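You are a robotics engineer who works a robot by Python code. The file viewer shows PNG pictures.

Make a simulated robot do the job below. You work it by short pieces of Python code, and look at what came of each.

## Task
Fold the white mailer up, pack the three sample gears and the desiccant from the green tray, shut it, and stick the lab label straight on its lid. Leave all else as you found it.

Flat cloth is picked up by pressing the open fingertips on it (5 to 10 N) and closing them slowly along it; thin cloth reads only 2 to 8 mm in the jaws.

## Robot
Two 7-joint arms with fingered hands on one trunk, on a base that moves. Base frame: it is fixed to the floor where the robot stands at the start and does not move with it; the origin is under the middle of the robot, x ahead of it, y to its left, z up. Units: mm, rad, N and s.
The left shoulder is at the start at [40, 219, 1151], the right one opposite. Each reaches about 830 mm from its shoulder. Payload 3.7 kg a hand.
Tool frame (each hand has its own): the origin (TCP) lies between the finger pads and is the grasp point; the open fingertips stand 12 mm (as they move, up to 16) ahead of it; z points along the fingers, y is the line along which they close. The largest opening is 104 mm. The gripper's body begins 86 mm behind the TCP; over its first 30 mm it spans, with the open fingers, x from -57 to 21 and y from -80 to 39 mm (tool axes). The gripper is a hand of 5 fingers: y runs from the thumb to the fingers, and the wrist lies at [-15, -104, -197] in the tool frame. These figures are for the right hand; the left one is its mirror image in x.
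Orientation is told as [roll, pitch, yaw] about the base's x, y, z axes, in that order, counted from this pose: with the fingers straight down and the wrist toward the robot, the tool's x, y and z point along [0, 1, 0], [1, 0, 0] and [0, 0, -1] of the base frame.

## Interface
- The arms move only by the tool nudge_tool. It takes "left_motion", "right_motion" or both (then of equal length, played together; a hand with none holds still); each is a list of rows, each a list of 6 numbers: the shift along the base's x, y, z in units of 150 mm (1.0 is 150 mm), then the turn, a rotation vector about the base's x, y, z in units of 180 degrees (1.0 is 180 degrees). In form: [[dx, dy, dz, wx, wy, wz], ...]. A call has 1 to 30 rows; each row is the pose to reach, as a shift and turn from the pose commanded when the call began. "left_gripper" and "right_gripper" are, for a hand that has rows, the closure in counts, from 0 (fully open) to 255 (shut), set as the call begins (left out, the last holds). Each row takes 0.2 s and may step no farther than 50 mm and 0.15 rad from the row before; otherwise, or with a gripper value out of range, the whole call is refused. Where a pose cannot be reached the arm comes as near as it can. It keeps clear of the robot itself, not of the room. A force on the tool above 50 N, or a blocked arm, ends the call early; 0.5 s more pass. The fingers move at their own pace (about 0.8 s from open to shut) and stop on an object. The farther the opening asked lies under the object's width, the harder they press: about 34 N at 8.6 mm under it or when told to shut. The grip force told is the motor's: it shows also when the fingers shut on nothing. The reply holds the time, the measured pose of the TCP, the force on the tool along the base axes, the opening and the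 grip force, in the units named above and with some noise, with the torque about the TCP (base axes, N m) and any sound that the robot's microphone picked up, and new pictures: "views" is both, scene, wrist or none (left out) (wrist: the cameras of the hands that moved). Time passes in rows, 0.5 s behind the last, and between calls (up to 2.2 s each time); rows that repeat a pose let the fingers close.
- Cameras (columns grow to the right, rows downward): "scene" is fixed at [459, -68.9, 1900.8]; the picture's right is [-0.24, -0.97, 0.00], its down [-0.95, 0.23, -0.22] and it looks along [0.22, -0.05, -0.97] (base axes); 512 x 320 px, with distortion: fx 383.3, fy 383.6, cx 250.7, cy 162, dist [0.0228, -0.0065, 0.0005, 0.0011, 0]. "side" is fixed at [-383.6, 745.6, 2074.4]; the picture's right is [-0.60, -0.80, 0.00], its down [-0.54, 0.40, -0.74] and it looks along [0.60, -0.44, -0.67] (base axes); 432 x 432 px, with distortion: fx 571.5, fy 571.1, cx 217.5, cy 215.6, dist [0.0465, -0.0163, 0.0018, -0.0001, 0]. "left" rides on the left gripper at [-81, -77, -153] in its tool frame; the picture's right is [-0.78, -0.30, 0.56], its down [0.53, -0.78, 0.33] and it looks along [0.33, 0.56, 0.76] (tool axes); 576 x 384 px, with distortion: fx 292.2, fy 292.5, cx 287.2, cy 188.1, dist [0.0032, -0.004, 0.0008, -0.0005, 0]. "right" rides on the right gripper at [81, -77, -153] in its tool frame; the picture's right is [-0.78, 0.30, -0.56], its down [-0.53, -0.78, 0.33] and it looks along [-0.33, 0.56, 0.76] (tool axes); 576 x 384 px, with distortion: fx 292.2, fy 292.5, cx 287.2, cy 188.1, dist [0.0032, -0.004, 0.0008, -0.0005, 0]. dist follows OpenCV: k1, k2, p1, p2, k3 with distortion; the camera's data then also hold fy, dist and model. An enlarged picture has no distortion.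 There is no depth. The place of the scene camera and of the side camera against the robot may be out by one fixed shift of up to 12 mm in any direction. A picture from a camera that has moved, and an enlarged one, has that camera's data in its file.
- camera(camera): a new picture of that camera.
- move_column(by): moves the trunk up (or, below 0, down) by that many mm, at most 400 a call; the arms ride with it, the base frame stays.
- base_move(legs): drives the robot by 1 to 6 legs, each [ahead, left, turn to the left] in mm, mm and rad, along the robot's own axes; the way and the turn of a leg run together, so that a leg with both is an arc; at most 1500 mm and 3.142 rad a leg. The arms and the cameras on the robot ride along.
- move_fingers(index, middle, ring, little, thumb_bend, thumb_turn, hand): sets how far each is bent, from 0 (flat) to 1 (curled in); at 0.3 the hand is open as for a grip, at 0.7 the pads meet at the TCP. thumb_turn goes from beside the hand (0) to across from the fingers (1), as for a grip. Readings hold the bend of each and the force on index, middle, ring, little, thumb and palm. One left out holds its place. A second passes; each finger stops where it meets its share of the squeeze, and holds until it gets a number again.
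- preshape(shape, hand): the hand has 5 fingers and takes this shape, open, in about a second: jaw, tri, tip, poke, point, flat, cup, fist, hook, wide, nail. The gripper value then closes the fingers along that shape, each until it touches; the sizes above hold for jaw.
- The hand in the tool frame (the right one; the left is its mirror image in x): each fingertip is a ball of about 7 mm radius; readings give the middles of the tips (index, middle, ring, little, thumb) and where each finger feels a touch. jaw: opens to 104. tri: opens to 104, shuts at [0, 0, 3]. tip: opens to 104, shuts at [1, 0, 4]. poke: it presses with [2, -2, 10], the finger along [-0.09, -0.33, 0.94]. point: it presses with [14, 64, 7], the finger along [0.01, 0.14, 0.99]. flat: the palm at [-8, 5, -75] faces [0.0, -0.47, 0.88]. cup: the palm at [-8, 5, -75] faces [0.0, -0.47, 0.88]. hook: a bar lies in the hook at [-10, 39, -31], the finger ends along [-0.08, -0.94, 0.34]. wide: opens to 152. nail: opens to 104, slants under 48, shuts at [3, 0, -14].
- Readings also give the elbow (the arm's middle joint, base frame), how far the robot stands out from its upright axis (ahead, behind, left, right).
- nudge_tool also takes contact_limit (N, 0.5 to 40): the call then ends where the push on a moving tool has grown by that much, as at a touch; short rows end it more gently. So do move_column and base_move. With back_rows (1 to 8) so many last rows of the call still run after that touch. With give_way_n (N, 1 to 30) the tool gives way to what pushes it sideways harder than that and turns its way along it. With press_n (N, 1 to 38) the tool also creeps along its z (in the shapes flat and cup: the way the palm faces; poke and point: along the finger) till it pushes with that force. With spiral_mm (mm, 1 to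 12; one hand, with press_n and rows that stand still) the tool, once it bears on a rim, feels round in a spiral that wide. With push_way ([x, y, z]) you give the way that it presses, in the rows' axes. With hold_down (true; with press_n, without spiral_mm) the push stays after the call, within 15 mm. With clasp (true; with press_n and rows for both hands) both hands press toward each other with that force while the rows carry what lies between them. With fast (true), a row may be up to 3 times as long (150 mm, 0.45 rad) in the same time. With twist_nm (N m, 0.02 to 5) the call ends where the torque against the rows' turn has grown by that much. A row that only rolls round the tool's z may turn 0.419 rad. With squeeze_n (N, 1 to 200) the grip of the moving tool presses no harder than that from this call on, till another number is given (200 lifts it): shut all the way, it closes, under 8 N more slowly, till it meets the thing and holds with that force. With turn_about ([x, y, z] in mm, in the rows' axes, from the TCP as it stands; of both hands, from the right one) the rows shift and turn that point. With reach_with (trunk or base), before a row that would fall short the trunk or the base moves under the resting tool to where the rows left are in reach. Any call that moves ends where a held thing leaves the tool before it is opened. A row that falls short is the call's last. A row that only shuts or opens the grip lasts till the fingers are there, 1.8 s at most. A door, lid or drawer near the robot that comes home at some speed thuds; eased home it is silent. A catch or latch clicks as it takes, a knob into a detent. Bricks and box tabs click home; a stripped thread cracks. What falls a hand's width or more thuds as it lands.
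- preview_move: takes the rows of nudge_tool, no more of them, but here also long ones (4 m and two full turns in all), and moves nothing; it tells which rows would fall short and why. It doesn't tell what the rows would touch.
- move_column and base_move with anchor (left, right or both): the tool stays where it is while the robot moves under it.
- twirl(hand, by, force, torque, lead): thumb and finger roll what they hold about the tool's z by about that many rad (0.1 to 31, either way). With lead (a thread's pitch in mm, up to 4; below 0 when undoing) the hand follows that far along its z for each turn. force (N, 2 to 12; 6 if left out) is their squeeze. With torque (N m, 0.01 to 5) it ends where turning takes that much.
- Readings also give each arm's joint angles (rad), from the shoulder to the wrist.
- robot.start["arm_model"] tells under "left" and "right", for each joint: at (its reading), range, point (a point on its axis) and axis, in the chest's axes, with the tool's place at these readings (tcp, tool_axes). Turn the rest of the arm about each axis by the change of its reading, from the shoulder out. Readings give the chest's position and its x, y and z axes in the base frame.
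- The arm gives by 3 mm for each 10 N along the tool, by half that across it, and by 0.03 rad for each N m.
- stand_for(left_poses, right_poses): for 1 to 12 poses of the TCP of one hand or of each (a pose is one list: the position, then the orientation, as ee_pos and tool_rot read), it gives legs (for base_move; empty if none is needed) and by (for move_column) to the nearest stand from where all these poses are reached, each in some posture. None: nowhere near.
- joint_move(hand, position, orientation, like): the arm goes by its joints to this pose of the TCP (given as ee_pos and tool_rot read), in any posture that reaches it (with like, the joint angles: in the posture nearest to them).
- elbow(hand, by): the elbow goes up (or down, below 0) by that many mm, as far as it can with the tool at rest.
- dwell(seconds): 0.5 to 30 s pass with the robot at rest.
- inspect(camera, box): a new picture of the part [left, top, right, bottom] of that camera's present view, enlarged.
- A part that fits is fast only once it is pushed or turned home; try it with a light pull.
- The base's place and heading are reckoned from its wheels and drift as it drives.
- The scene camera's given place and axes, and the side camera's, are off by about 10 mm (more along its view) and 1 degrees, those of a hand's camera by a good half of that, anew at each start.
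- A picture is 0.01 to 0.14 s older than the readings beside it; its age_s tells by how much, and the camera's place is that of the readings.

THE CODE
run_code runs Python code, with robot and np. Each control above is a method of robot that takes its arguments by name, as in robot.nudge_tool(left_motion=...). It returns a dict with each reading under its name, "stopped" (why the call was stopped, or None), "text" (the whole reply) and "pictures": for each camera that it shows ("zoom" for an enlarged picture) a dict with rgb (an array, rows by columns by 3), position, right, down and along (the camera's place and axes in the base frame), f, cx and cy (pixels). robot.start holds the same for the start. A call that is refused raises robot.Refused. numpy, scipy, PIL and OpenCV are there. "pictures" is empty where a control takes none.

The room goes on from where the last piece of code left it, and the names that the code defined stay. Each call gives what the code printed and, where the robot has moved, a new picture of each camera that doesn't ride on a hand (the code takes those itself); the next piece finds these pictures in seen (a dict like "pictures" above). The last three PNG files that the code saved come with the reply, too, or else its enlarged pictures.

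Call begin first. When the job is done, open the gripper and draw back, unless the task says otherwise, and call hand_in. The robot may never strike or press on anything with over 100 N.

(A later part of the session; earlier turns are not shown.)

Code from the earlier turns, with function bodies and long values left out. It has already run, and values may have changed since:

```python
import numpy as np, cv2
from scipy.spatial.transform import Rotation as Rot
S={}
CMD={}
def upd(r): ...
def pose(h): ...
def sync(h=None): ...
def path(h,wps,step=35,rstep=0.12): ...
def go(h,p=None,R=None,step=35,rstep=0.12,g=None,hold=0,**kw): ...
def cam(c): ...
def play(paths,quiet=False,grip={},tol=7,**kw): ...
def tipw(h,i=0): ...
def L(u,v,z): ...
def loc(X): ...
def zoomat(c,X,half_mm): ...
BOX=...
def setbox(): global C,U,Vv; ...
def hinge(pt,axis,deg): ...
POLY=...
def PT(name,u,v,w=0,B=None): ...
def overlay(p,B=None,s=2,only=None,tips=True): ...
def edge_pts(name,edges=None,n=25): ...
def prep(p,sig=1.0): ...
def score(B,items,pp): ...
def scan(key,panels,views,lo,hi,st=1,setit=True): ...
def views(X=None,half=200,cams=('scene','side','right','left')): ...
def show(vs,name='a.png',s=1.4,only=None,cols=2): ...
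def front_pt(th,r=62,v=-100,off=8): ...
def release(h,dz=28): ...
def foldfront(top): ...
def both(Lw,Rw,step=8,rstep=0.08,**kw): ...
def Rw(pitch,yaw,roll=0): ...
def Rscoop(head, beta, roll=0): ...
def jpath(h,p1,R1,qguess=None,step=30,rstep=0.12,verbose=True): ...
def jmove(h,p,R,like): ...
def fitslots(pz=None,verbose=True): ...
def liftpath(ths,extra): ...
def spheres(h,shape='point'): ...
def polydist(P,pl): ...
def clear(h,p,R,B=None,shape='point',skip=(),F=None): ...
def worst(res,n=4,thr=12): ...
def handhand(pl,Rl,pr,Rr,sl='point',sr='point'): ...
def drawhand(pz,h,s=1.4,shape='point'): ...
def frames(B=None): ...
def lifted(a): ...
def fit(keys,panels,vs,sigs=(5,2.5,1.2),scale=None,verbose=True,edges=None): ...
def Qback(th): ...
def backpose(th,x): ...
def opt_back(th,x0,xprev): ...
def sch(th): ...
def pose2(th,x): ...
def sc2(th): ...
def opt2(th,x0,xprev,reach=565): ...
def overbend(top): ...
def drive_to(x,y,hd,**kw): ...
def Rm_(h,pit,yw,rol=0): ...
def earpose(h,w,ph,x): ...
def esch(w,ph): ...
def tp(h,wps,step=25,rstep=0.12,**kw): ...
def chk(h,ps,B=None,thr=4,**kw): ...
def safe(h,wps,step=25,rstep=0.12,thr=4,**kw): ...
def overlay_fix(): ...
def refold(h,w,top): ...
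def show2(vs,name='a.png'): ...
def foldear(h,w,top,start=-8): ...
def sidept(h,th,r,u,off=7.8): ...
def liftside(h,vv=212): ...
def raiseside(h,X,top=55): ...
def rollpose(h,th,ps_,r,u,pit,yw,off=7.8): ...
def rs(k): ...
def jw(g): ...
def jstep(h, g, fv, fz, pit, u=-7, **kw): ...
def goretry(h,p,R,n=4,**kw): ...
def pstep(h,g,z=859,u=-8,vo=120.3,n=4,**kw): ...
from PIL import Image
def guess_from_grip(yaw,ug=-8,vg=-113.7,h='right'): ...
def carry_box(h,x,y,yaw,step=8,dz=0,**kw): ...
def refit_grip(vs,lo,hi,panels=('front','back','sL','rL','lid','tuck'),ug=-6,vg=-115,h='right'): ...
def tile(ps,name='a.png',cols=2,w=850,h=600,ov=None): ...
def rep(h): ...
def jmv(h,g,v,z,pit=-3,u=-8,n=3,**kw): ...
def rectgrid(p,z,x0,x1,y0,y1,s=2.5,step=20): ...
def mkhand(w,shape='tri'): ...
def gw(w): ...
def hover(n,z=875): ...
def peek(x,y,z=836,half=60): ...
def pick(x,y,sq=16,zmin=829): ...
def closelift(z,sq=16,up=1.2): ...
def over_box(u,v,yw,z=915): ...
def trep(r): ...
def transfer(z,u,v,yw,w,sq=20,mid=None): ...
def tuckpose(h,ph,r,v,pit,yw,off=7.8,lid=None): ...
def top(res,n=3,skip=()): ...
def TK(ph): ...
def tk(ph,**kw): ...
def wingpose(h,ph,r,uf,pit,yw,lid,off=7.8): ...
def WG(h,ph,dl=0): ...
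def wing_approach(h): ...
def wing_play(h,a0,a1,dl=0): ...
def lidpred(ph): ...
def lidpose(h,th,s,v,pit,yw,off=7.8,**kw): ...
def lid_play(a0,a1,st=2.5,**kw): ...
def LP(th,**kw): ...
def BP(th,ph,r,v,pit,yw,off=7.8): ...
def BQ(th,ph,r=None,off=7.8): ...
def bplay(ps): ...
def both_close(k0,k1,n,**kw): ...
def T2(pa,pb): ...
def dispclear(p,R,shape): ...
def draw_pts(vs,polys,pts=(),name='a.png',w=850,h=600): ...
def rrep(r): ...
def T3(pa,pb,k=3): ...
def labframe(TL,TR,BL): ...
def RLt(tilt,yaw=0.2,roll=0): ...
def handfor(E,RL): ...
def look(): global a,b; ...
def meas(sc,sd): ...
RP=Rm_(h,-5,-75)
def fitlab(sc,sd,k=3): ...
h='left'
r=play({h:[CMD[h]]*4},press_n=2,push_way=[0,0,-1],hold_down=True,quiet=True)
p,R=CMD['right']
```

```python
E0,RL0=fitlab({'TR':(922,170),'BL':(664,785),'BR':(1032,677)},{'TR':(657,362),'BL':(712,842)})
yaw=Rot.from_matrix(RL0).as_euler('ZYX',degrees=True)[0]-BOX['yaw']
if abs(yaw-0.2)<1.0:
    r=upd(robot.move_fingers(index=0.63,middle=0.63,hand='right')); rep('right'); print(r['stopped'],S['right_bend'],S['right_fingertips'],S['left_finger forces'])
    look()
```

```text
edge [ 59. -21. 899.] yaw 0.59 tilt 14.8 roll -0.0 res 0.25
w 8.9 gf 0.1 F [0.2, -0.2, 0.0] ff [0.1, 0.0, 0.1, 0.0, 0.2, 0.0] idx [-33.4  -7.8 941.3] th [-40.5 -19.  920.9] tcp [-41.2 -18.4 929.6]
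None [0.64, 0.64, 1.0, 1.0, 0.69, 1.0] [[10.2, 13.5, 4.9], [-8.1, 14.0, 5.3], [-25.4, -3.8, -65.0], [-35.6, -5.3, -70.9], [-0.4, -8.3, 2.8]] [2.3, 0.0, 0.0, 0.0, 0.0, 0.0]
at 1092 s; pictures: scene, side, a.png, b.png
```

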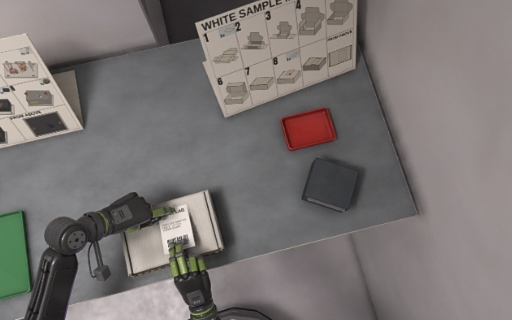

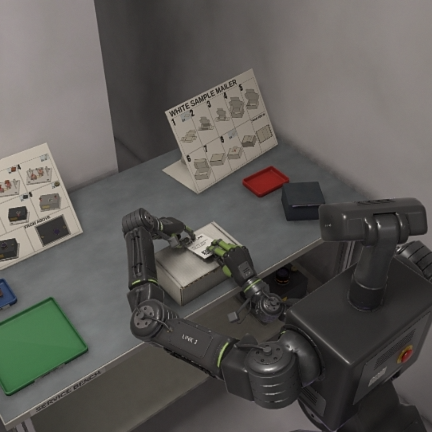

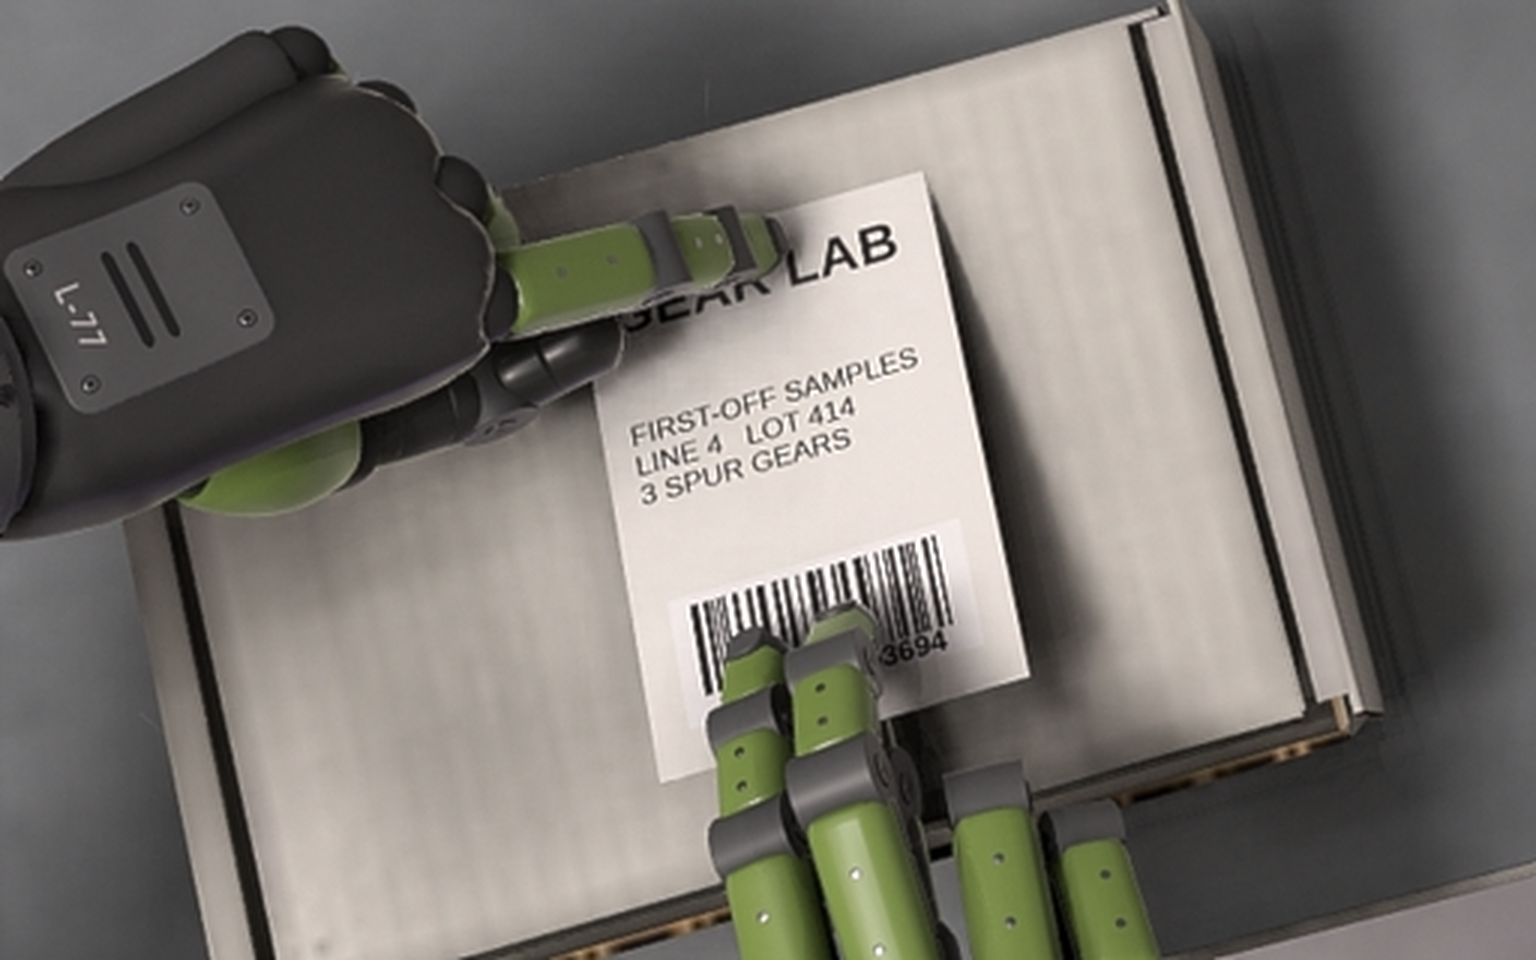

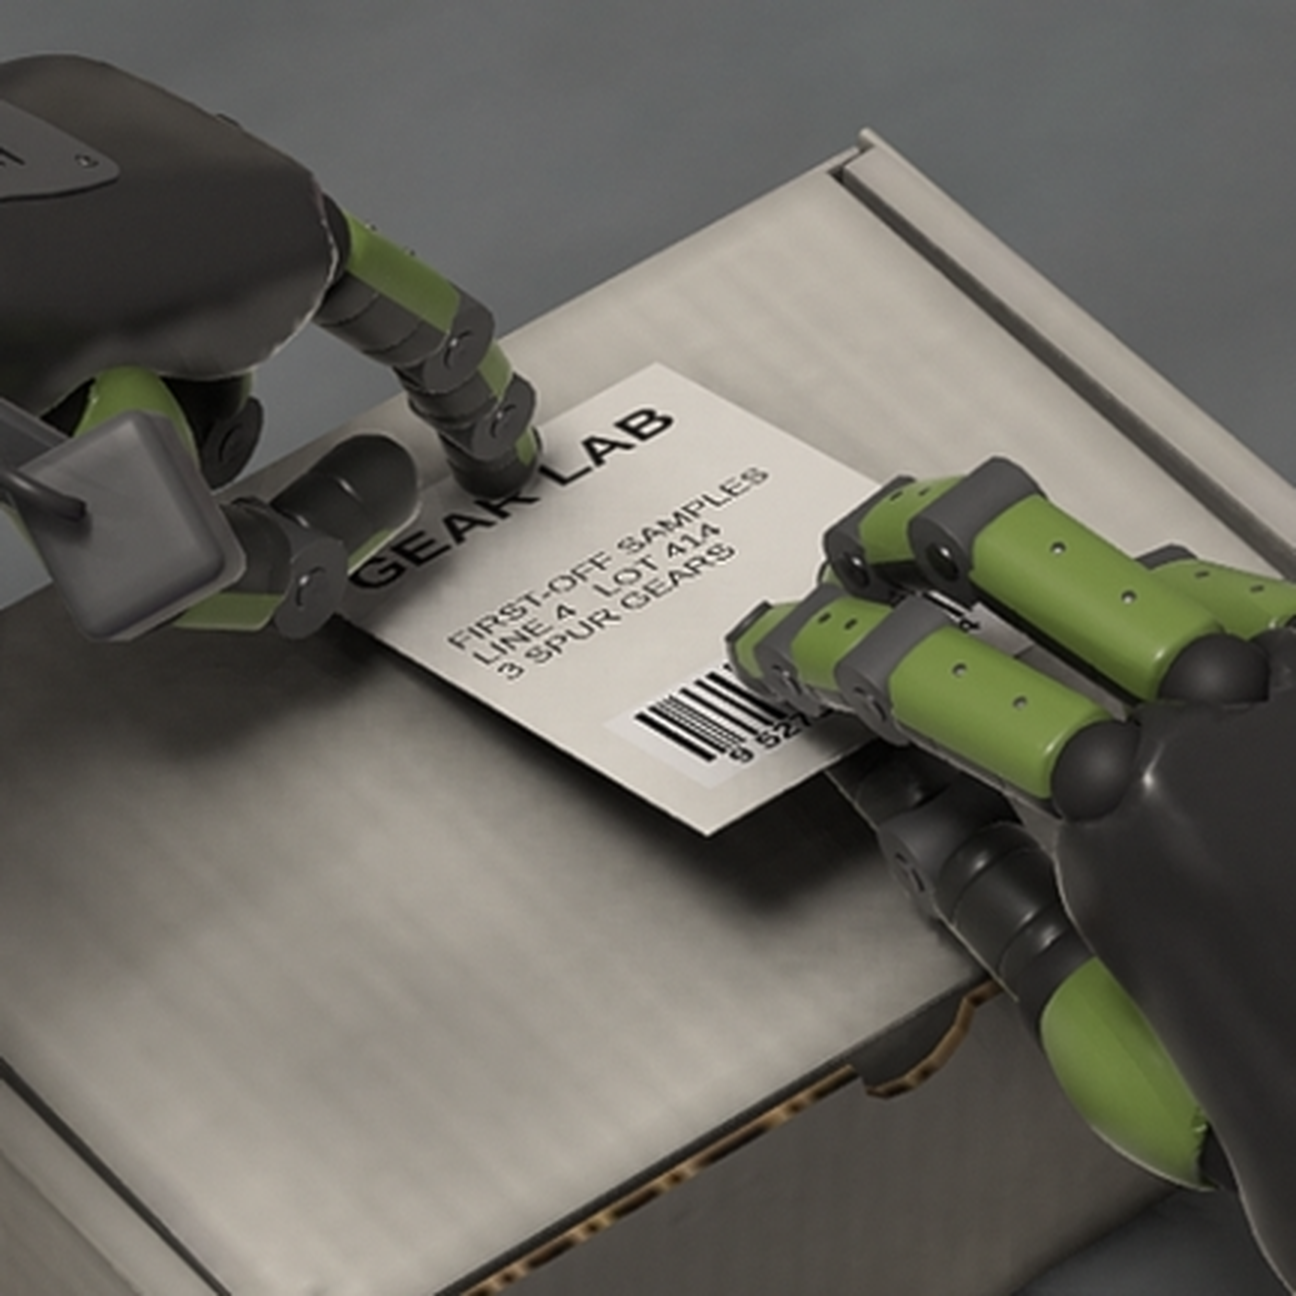

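```python
h='right'; p,R=CMD[h]
ps=path(h,[(p-11*U+[0,0,-3],R),(p-24*U+[0,0,-6],R),(p-32*U+[0,0,-6],R)],step=1.6)
r=play({h:ps},quiet=True,contact_limit=3); print(r['stopped'],r.get('heard')); rep('right'); print(S['left_finger forces'],loc(tipw('left')))
look()
```

```text
None None
w 10.0 gf 0.0 F [0.2, -0.2, 0.7] ff [0.0, 0.0, 0.1, 0.0, 0.1, 0.0] idx [-65.8 -10.6 937.1] th [-71.9 -17.2 914.2] tcp [-72.6 -17.1 922.7]
[1.6, 0.1, 0.1, 0.1, 0.0, 0.0] [ 52.45 -17.74 906.81]
at 1097 s; pictures: scene, side, a.png, b.png
```

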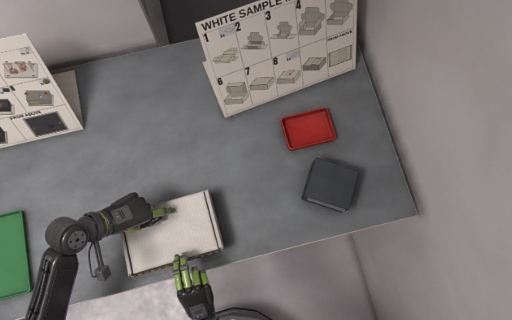

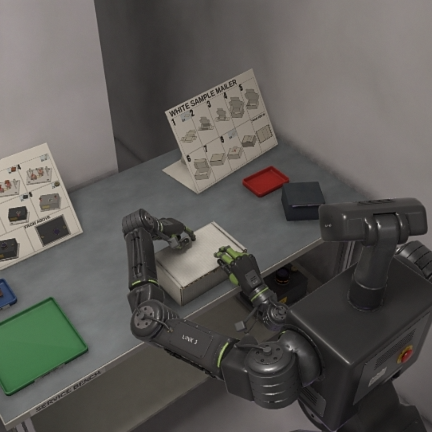

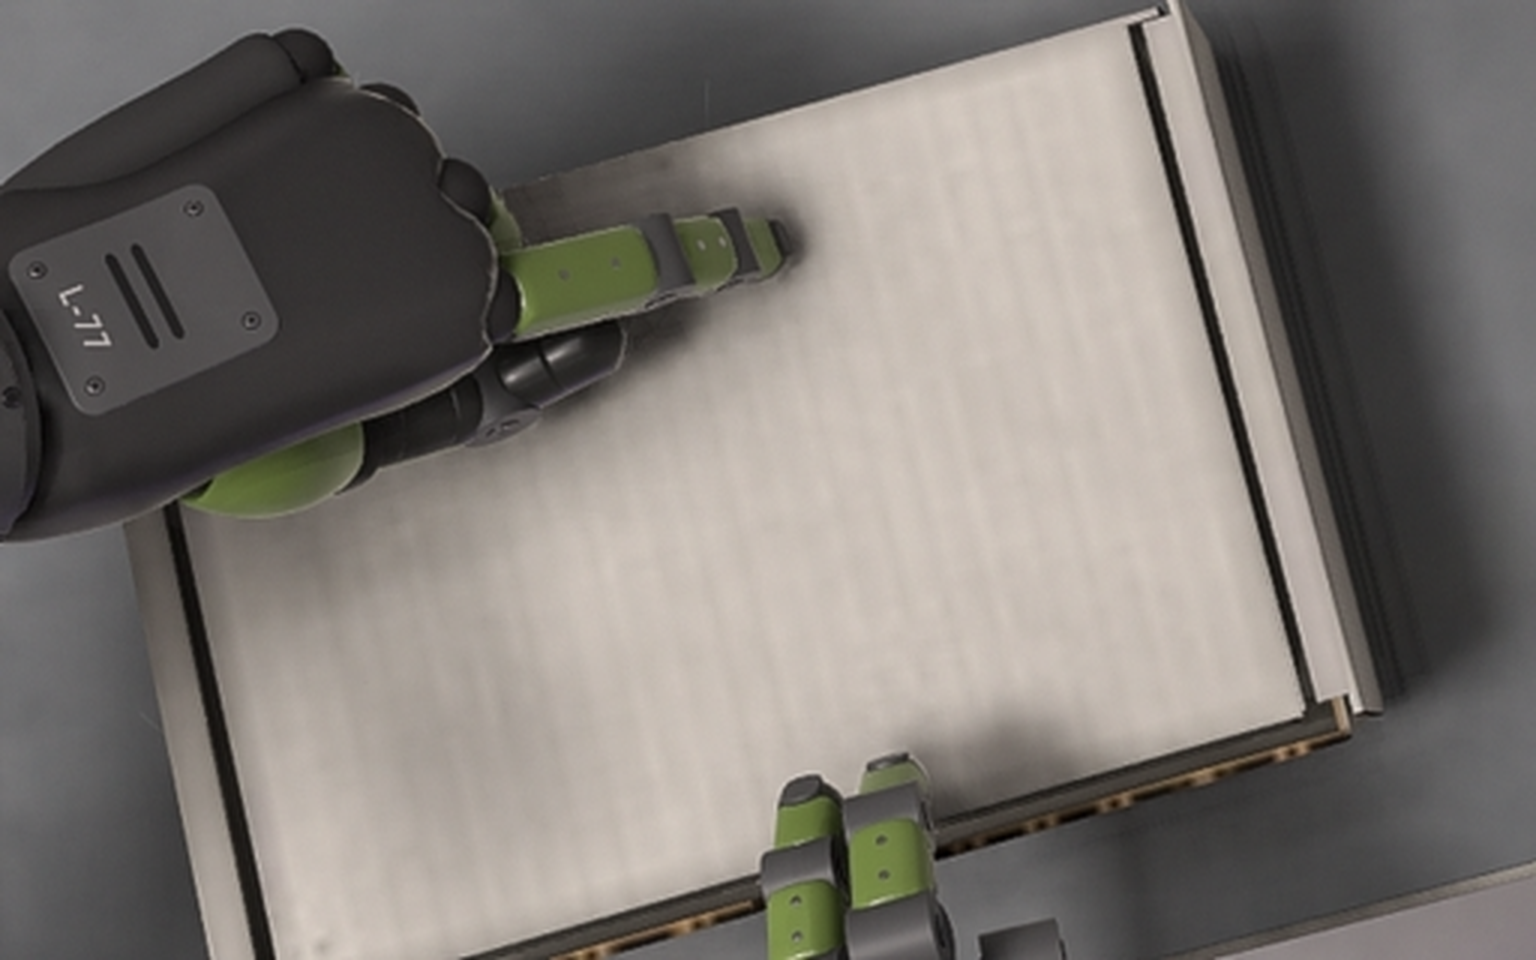

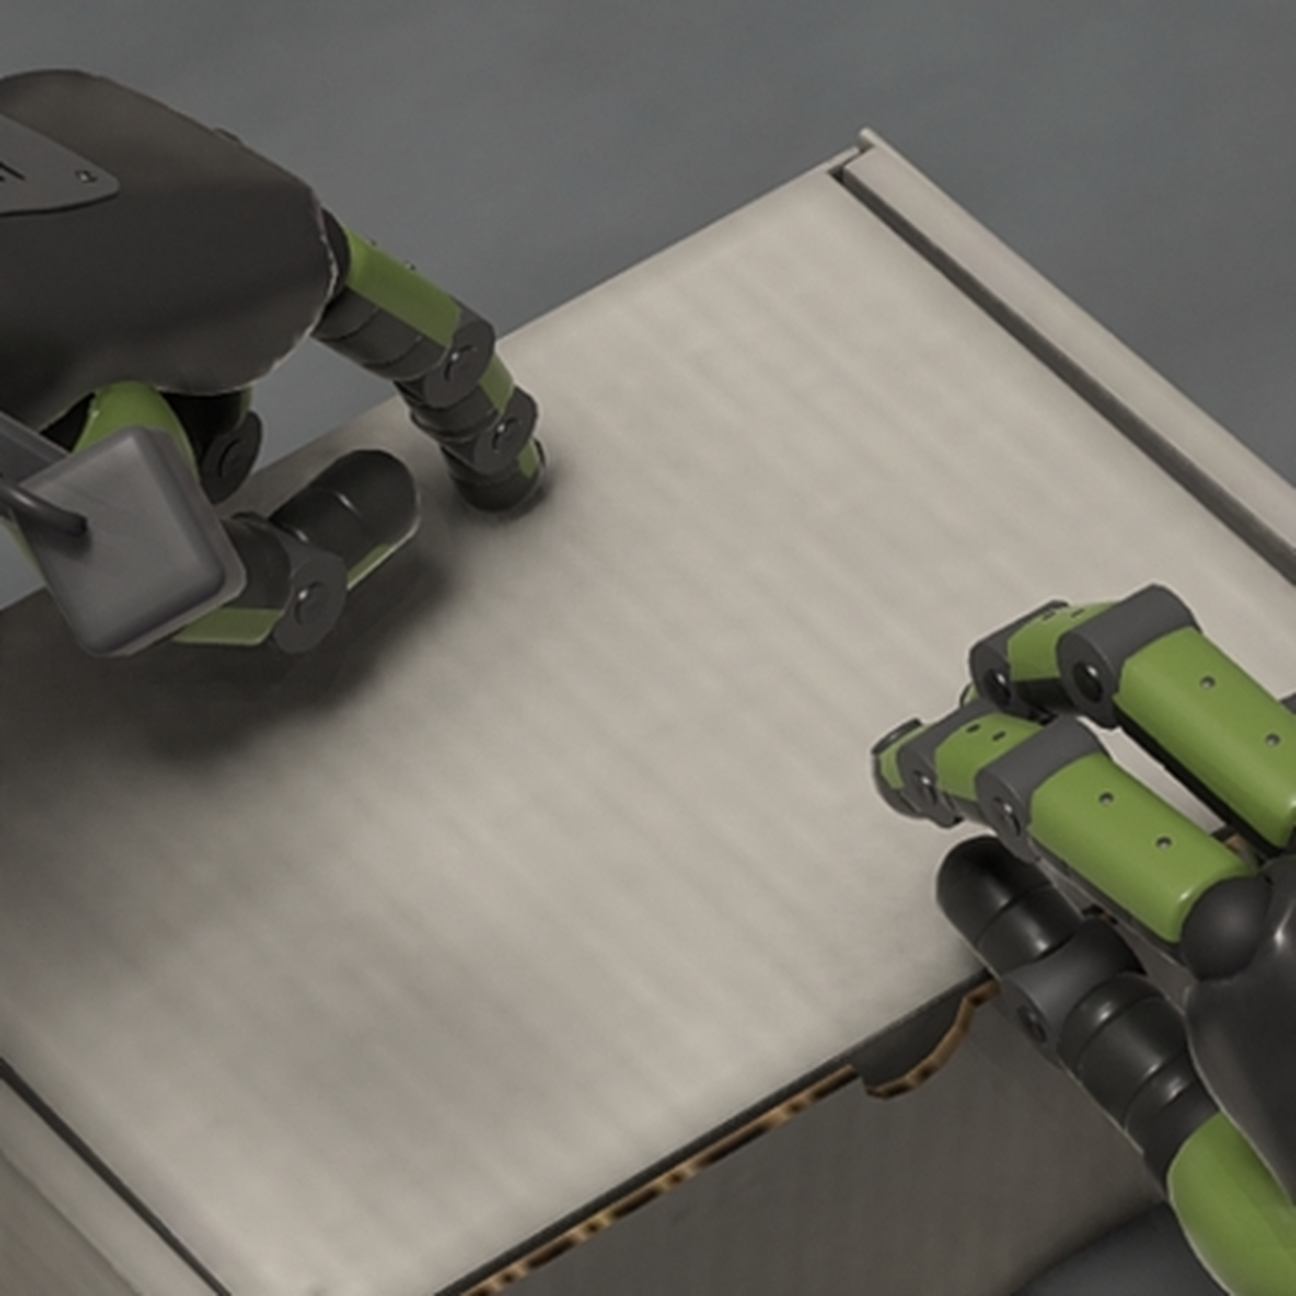

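```python
print(r['text'])
s_=cam('scene'); d_=cam('side'); l_=cam('left'); r_=cam('right')
tile([s_,d_],'a.png',w=1000,h=1000)
tile([l_,r_],'b.png',w=1000,h=667)
z1=zoomat('scene',L(0,-20,898),70)
im=z1['rgb'].astype(float); g=im.mean(2); lo,hi=np.percentile(g,25),np.percentile(g,99.5)
Image.fromarray(np.clip((im-lo)/(hi-lo)*255,0,255).astype('uint8')).resize((1536,960),Image.LANCZOS).save('c.png')
```

```text
clock: 1096.7
left_ee_pos: [608.5, 159.2, 900.7]
left_tool_rot: [0.0, -0.093, -1.267]
left_ft_force: [-0.5, -0.6, 1.0]
left_still pressing with: 2
left_torque: [-0.14, -0.01, -0.02]
left_width: 0.0
left_grip_force: 0.0
left_shape: point
left_bend: [0.28, 1.0, 1.0, 1.0, 0.98, 0.87]
left_finger forces: [1.6, 0.1, 0.1, 0.1, 0.0, 0.0]
left_fingertips: [[-14.0, 62.6, -0.3], [9.7, -7.0, -58.2], [24.2, -10.4, -62.1], [37.5, -10.0, -67.3], [-17.9, 29.5, -27.8]]
left_touch: [[-13.1, 62.7, 6.7], -, -, -, -]
left_joint angles: [1.237, 0.279, -0.984, 0.934, 1.553, -1.232, -0.853]
left_elbow: [316.2, 392.7, 1047.3]
right_ee_pos: [488.8, 90.7, 922.7]
right_tool_rot: [-0.088, -1.324, 0.143]
right_ft_force: [0.2, -0.2, 0.7]
right_torque: [0.0, 0.0, 0.0]
right_width: 10.0
right_grip_force: 0.0
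right_shape: fingers
right_bend: [0.63, 0.63, 1.0, 1.0, 0.69, 1.0]
right_finger forces: [0.0, 0.0, 0.1, 0.0, 0.1, 0.0]
right_fingertips: [[6.1, 15.8, 3.2], [-10.5, 16.1, 4.2], [-25.4, -3.8, -65.0], [-35.6, -5.3, -70.9], [0.1, -8.1, 2.8]]
right_joint angles: [0.148, 0.208, -0.888, 1.852, -1.67, -0.888, 1.606]
right_elbow: [104.6, -177.6, 830.9]
right joints allow a turn about the tool's z of: [0.873, -4.887]
trunk travel left (down, up): [-375.0, 96.0]
robot x, y, heading: [-0.6, 86.5, 0.047]
stands out: [681.0, 359.0, 370.0, 336.0]
chest position: [-3.9, 88.0, 1137.9]
chest axes: [[0.9989, 0.0472, -0.0017], [-0.0472, 0.9989, -0.0004], [0.0017, 0.0005, 1.0]]
at 1097 s; pictures: a.png, b.png, c.png
```

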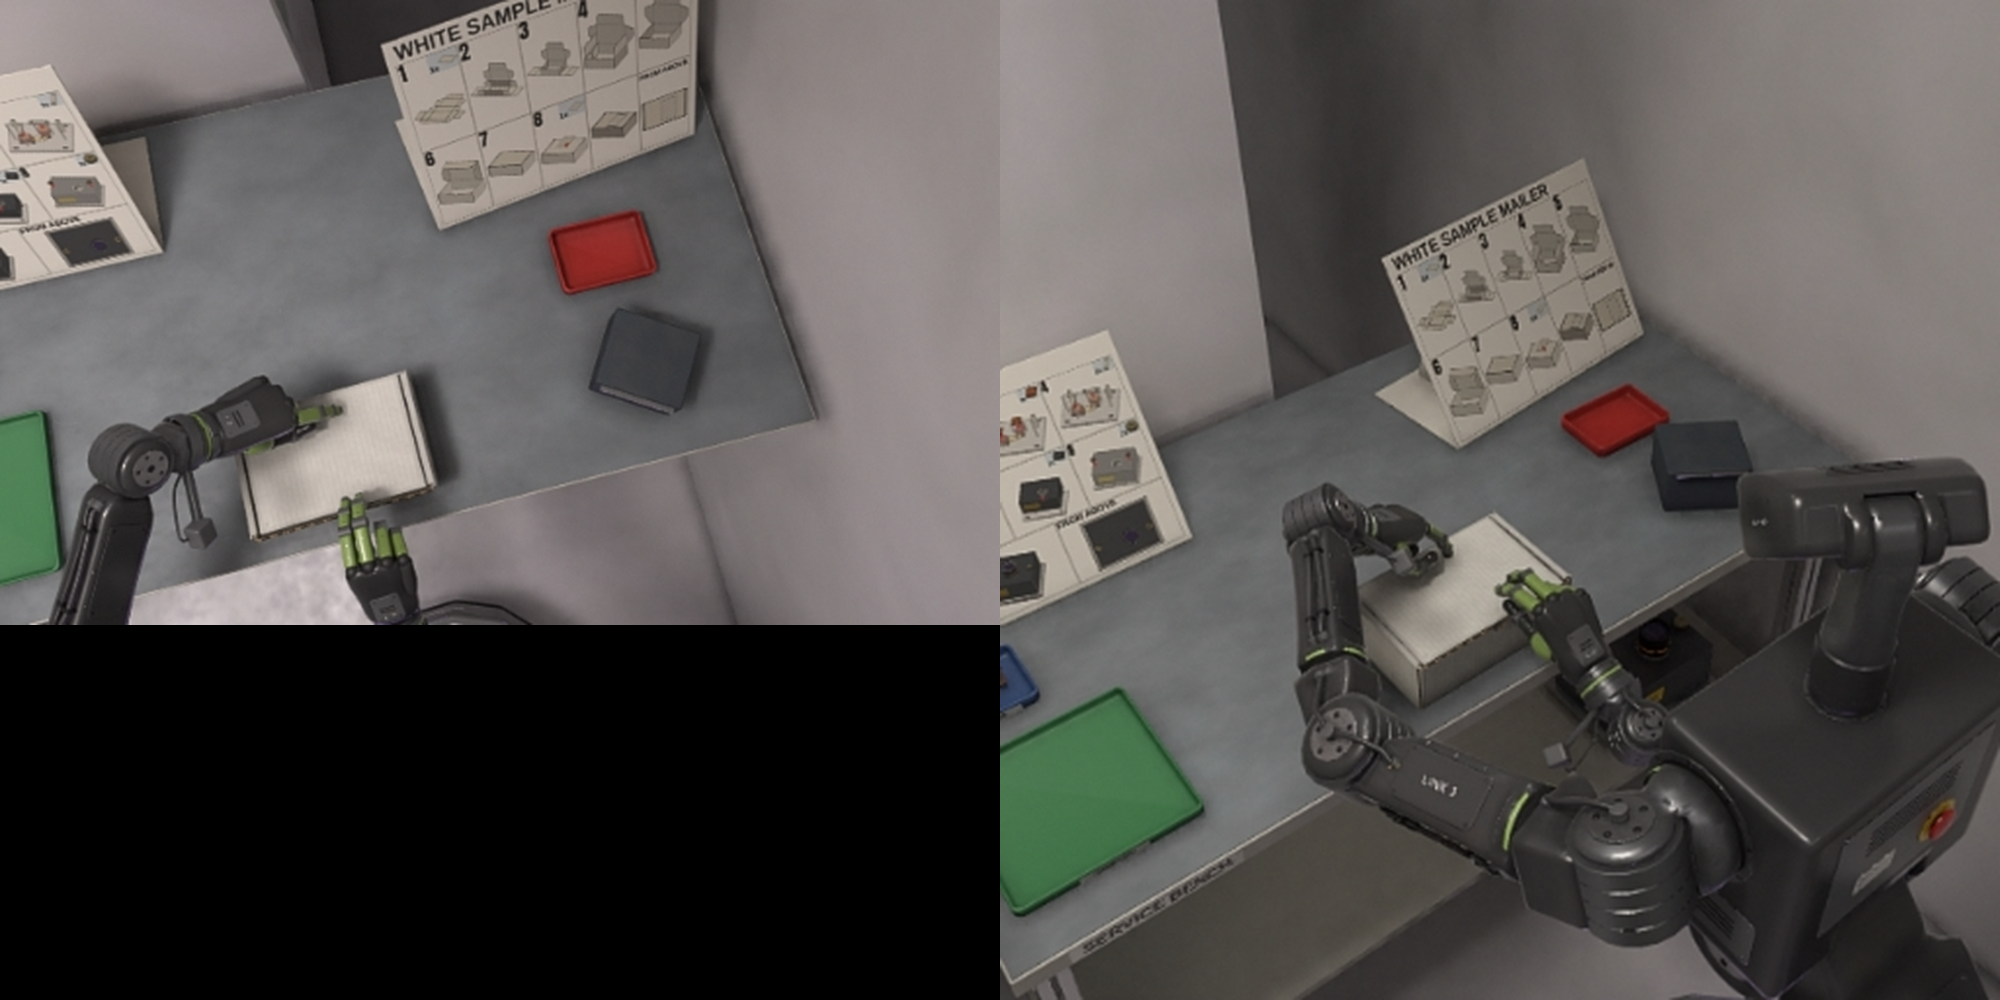

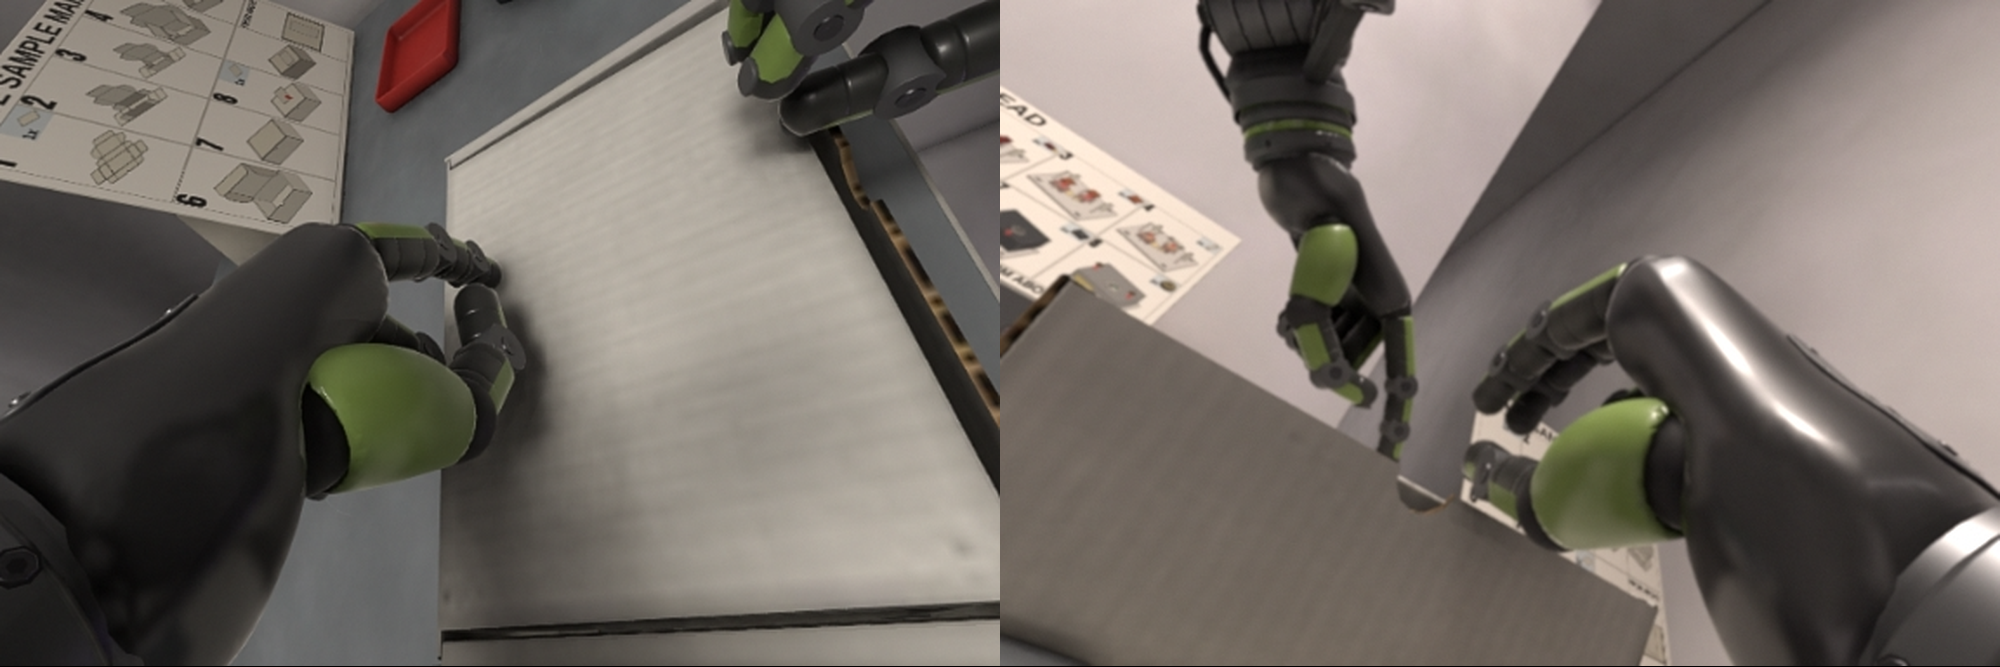

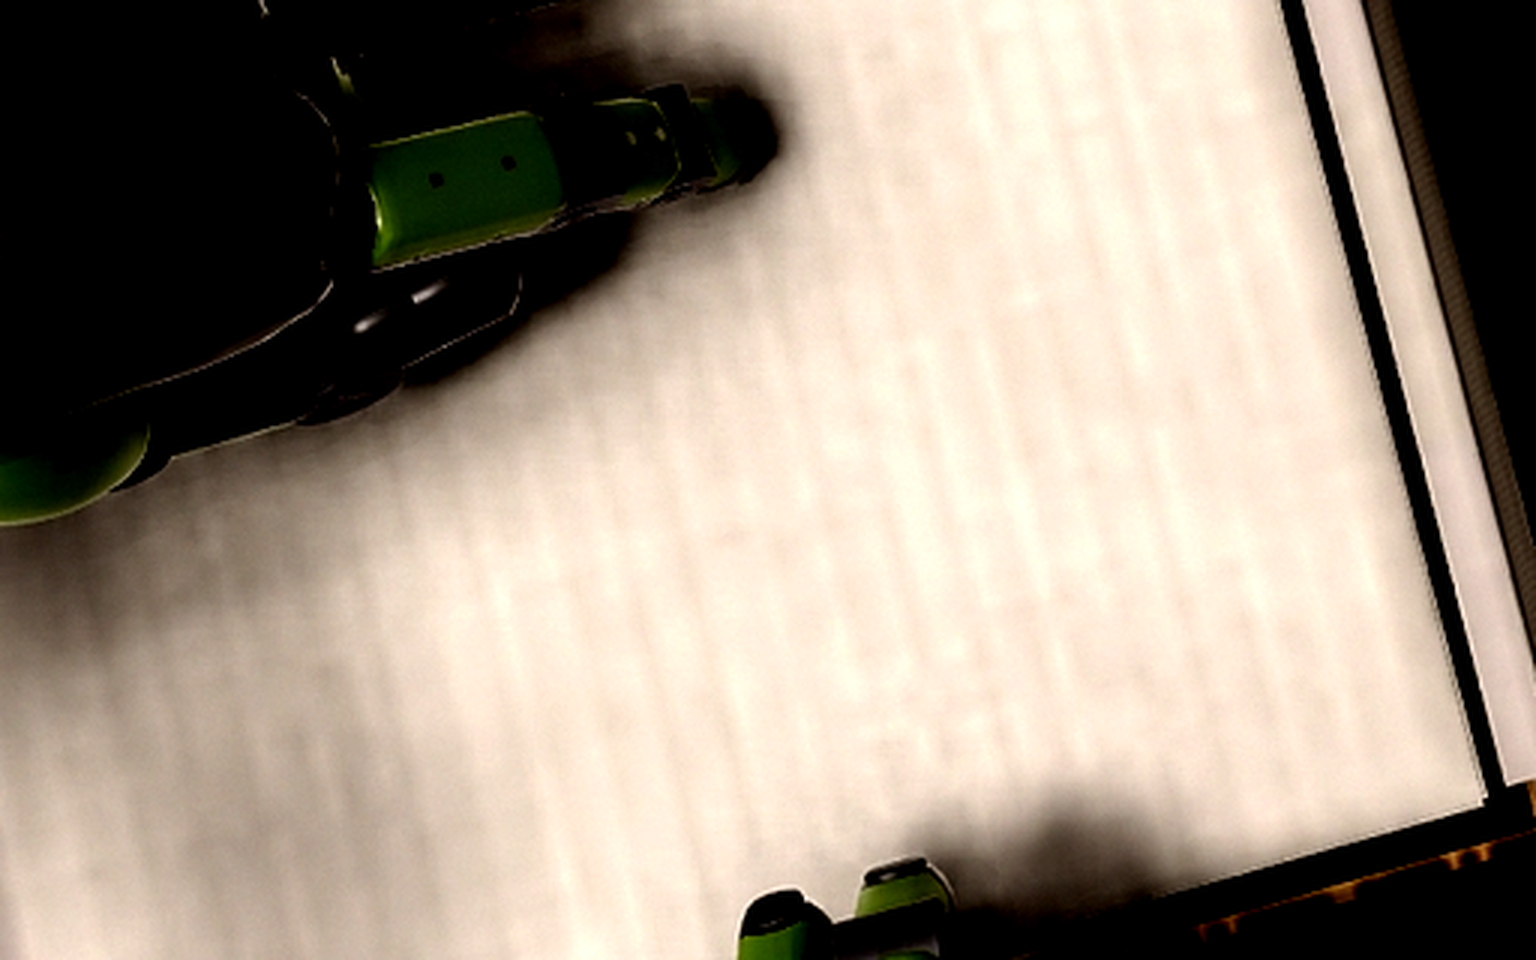

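```python
h='left'; sync(h); p,R=CMD[h]
go(h,p+[0,0,15],R,step=2,quiet=True); upd(robot.dwell(seconds=1.0)); print(loc(tipw(h)),S['left_ft_force'])
look()
```

```text
[ 54.47 -17.76 917.55] [-0.8, -0.1, 0.7]
at 1100 s; pictures: scene, side, a.png, b.png
```

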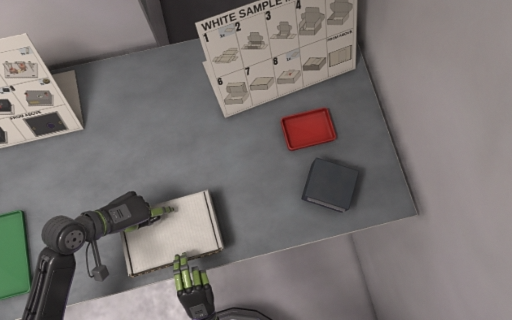

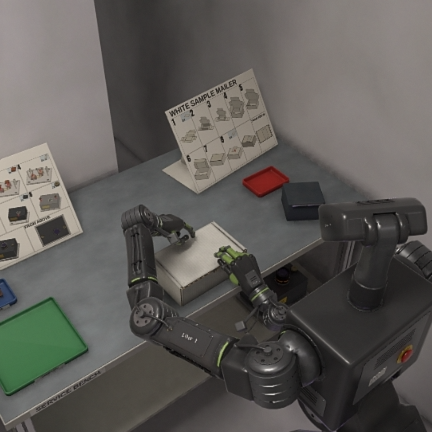

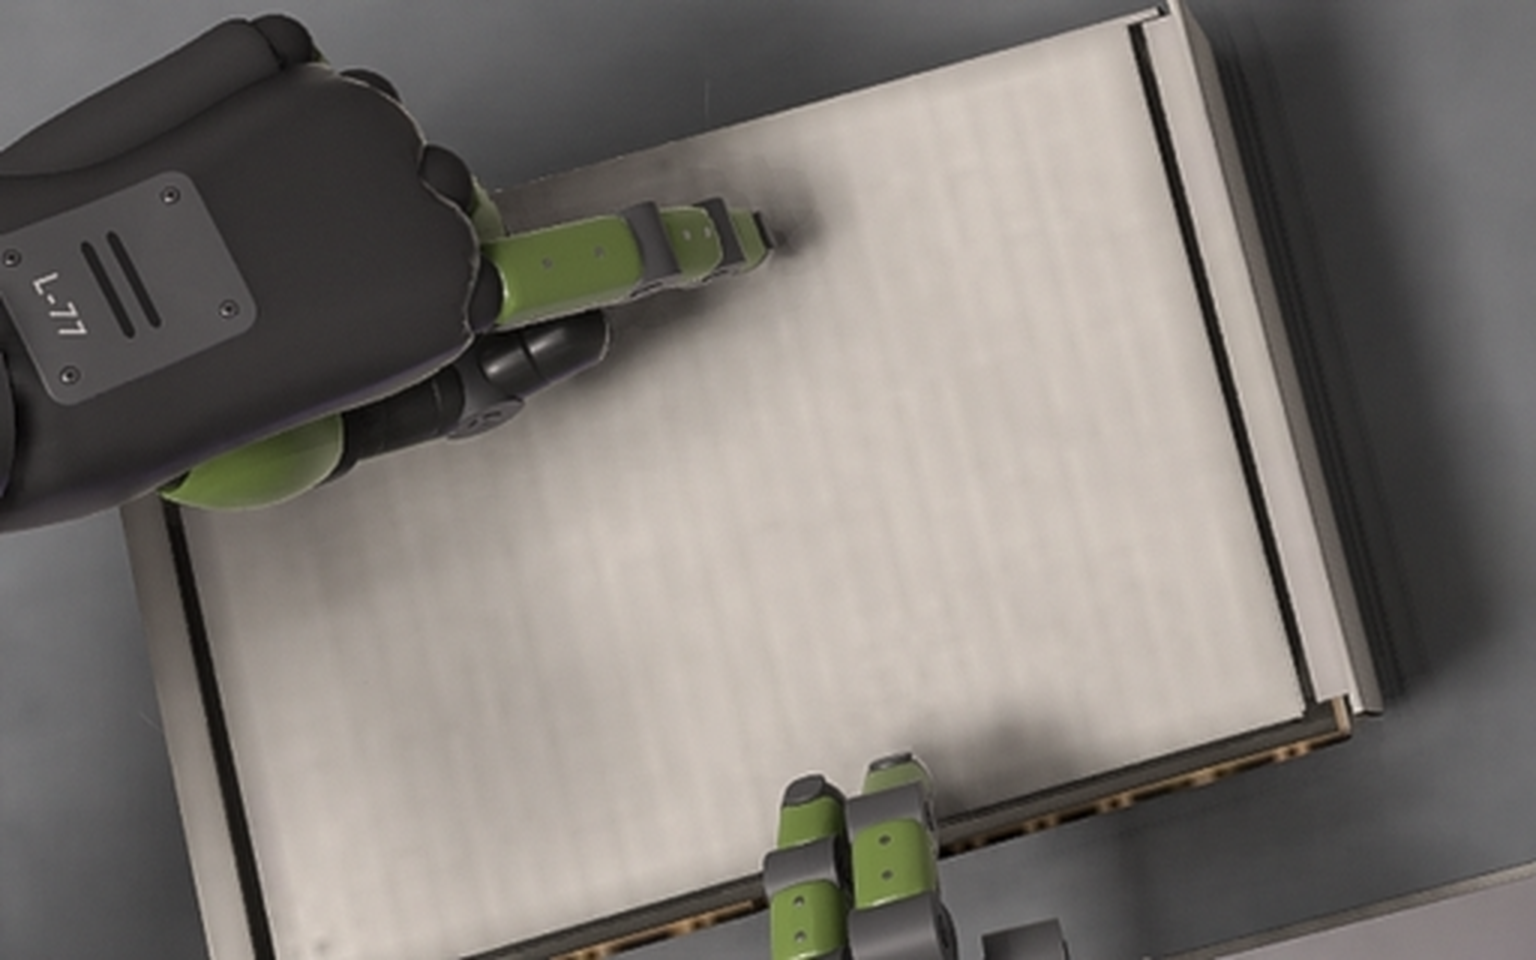

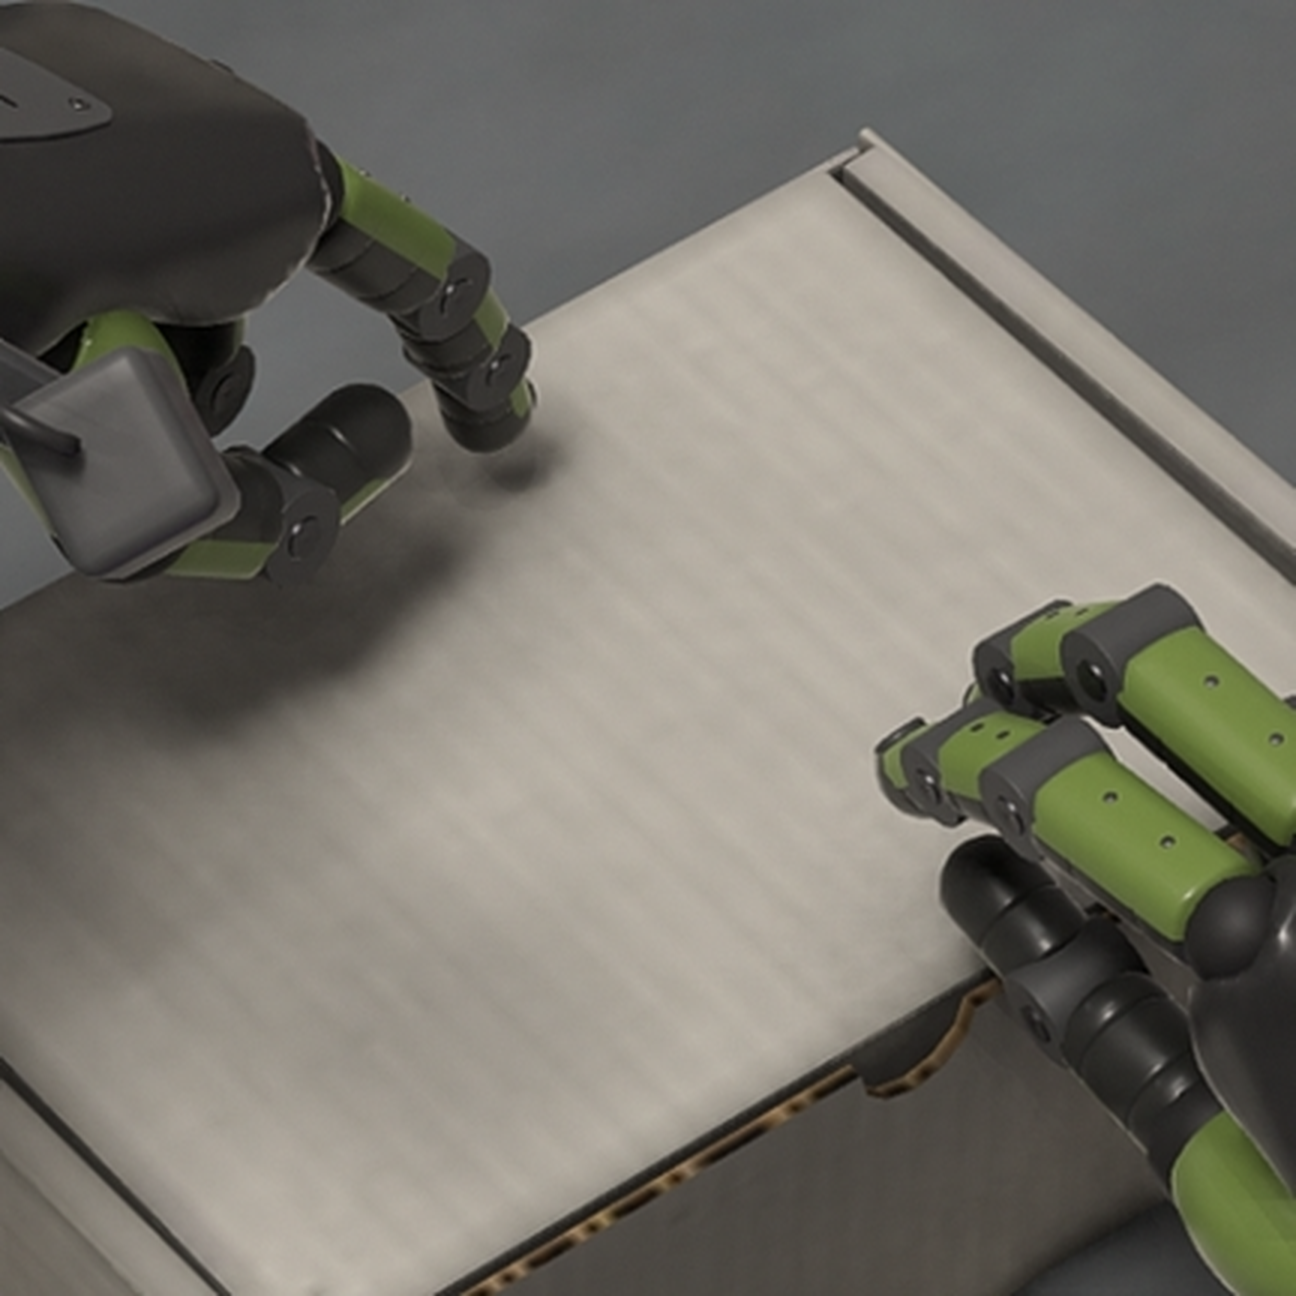

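```python
h='right'; sync(h); p,R=CMD[h]
go(h,p-25*U+[0,0,15],R,step=10,quiet=True)
go(h,p-25*U+[0,0,70],R,step=15,quiet=True)
h='left'; sync(h); tp(h,[(L(50,-20,960),RP),(L(-40,190,990),RP)],step=20)
upd(robot.dwell(seconds=0.5))
s_=cam('scene'); d_=cam('side'); l_=cam('left'); r_=cam('right')
tile([s_,d_],'a.png',w=1000,h=1000)
tile([l_,r_],'b.png',w=1000,h=667)
for k,v in POLY.items(): print(k,np.array(v).round(1).tolist())
```

```text
base [[-77.8, -116.0], [77.8, -116.0], [77.8, 116.0], [-77.8, 116.0]]
front [[-77.8, -115.0], [-154.6, -115.0], [-154.6, 115.0], [-77.8, 115.0]]
back [[77.8, -115.0], [154.7, -115.0], [154.7, 115.0], [77.8, 115.0]]
lid [[155.3, -108.0], [304.7, -107.5], [304.7, 107.5], [155.3, 108.0]]
tuck [[304.7, -102.6], [355.0, -102.6], [370.0, -96.0], [377.0, -82.0], [377.0, 82.0], [370.0, 96.0], [355.0, 102.6], [304.7, 102.6]]
wL [[157.0, 108.0], [160.0, 122.0], [168.0, 135.0], [181.0, 149.0], [220.8, 176.2], [273.4, 176.4], [298.0, 108.0]]
eBL [[80.0, 115.0], [80.3, 184.0], [83.5, 187.3], [136.3, 187.5], [149.7, 162.6], [152.5, 115.0]]
eFL [[-80.0, 115.0], [-80.3, 184.0], [-83.5, 187.3], [-136.3, 187.5], [-149.7, 162.6], [-152.5, 115.0]]
sL [[-77.7, 116.5], [77.7, 116.5], [77.7, 196.8], [-77.7, 196.8]]
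rL [[-74.0, 201.5], [74.0, 201.5], [70.7, 279.2], [-70.7, 279.2]]
wR [[157.0, -108.0], [160.0, -122.0], [168.0, -135.0], [181.0, -149.0], [220.8, -176.2], [273.4, -176.4], [298.0, -108.0]]
eBR [[80.0, -115.0], [80.3, -184.0], [83.5, -187.3], [136.3, -187.5], [149.7, -162.6], [152.5, -115.0]]
eFR [[-80.0, -115.0], [-80.3, -184.0], [-83.5, -187.3], [-136.3, -187.5], [-149.7, -162.6], [-152.5, -115.0]]
sR [[-77.7, -116.5], [77.7, -116.5], [77.7, -196.8], [-77.7, -196.8]]
rR [[-74.0, -201.5], [74.0, -201.5], [70.7, -279.2], [-70.7, -279.2]]
at 1107 s; pictures: scene, side, a.png, b.png
```

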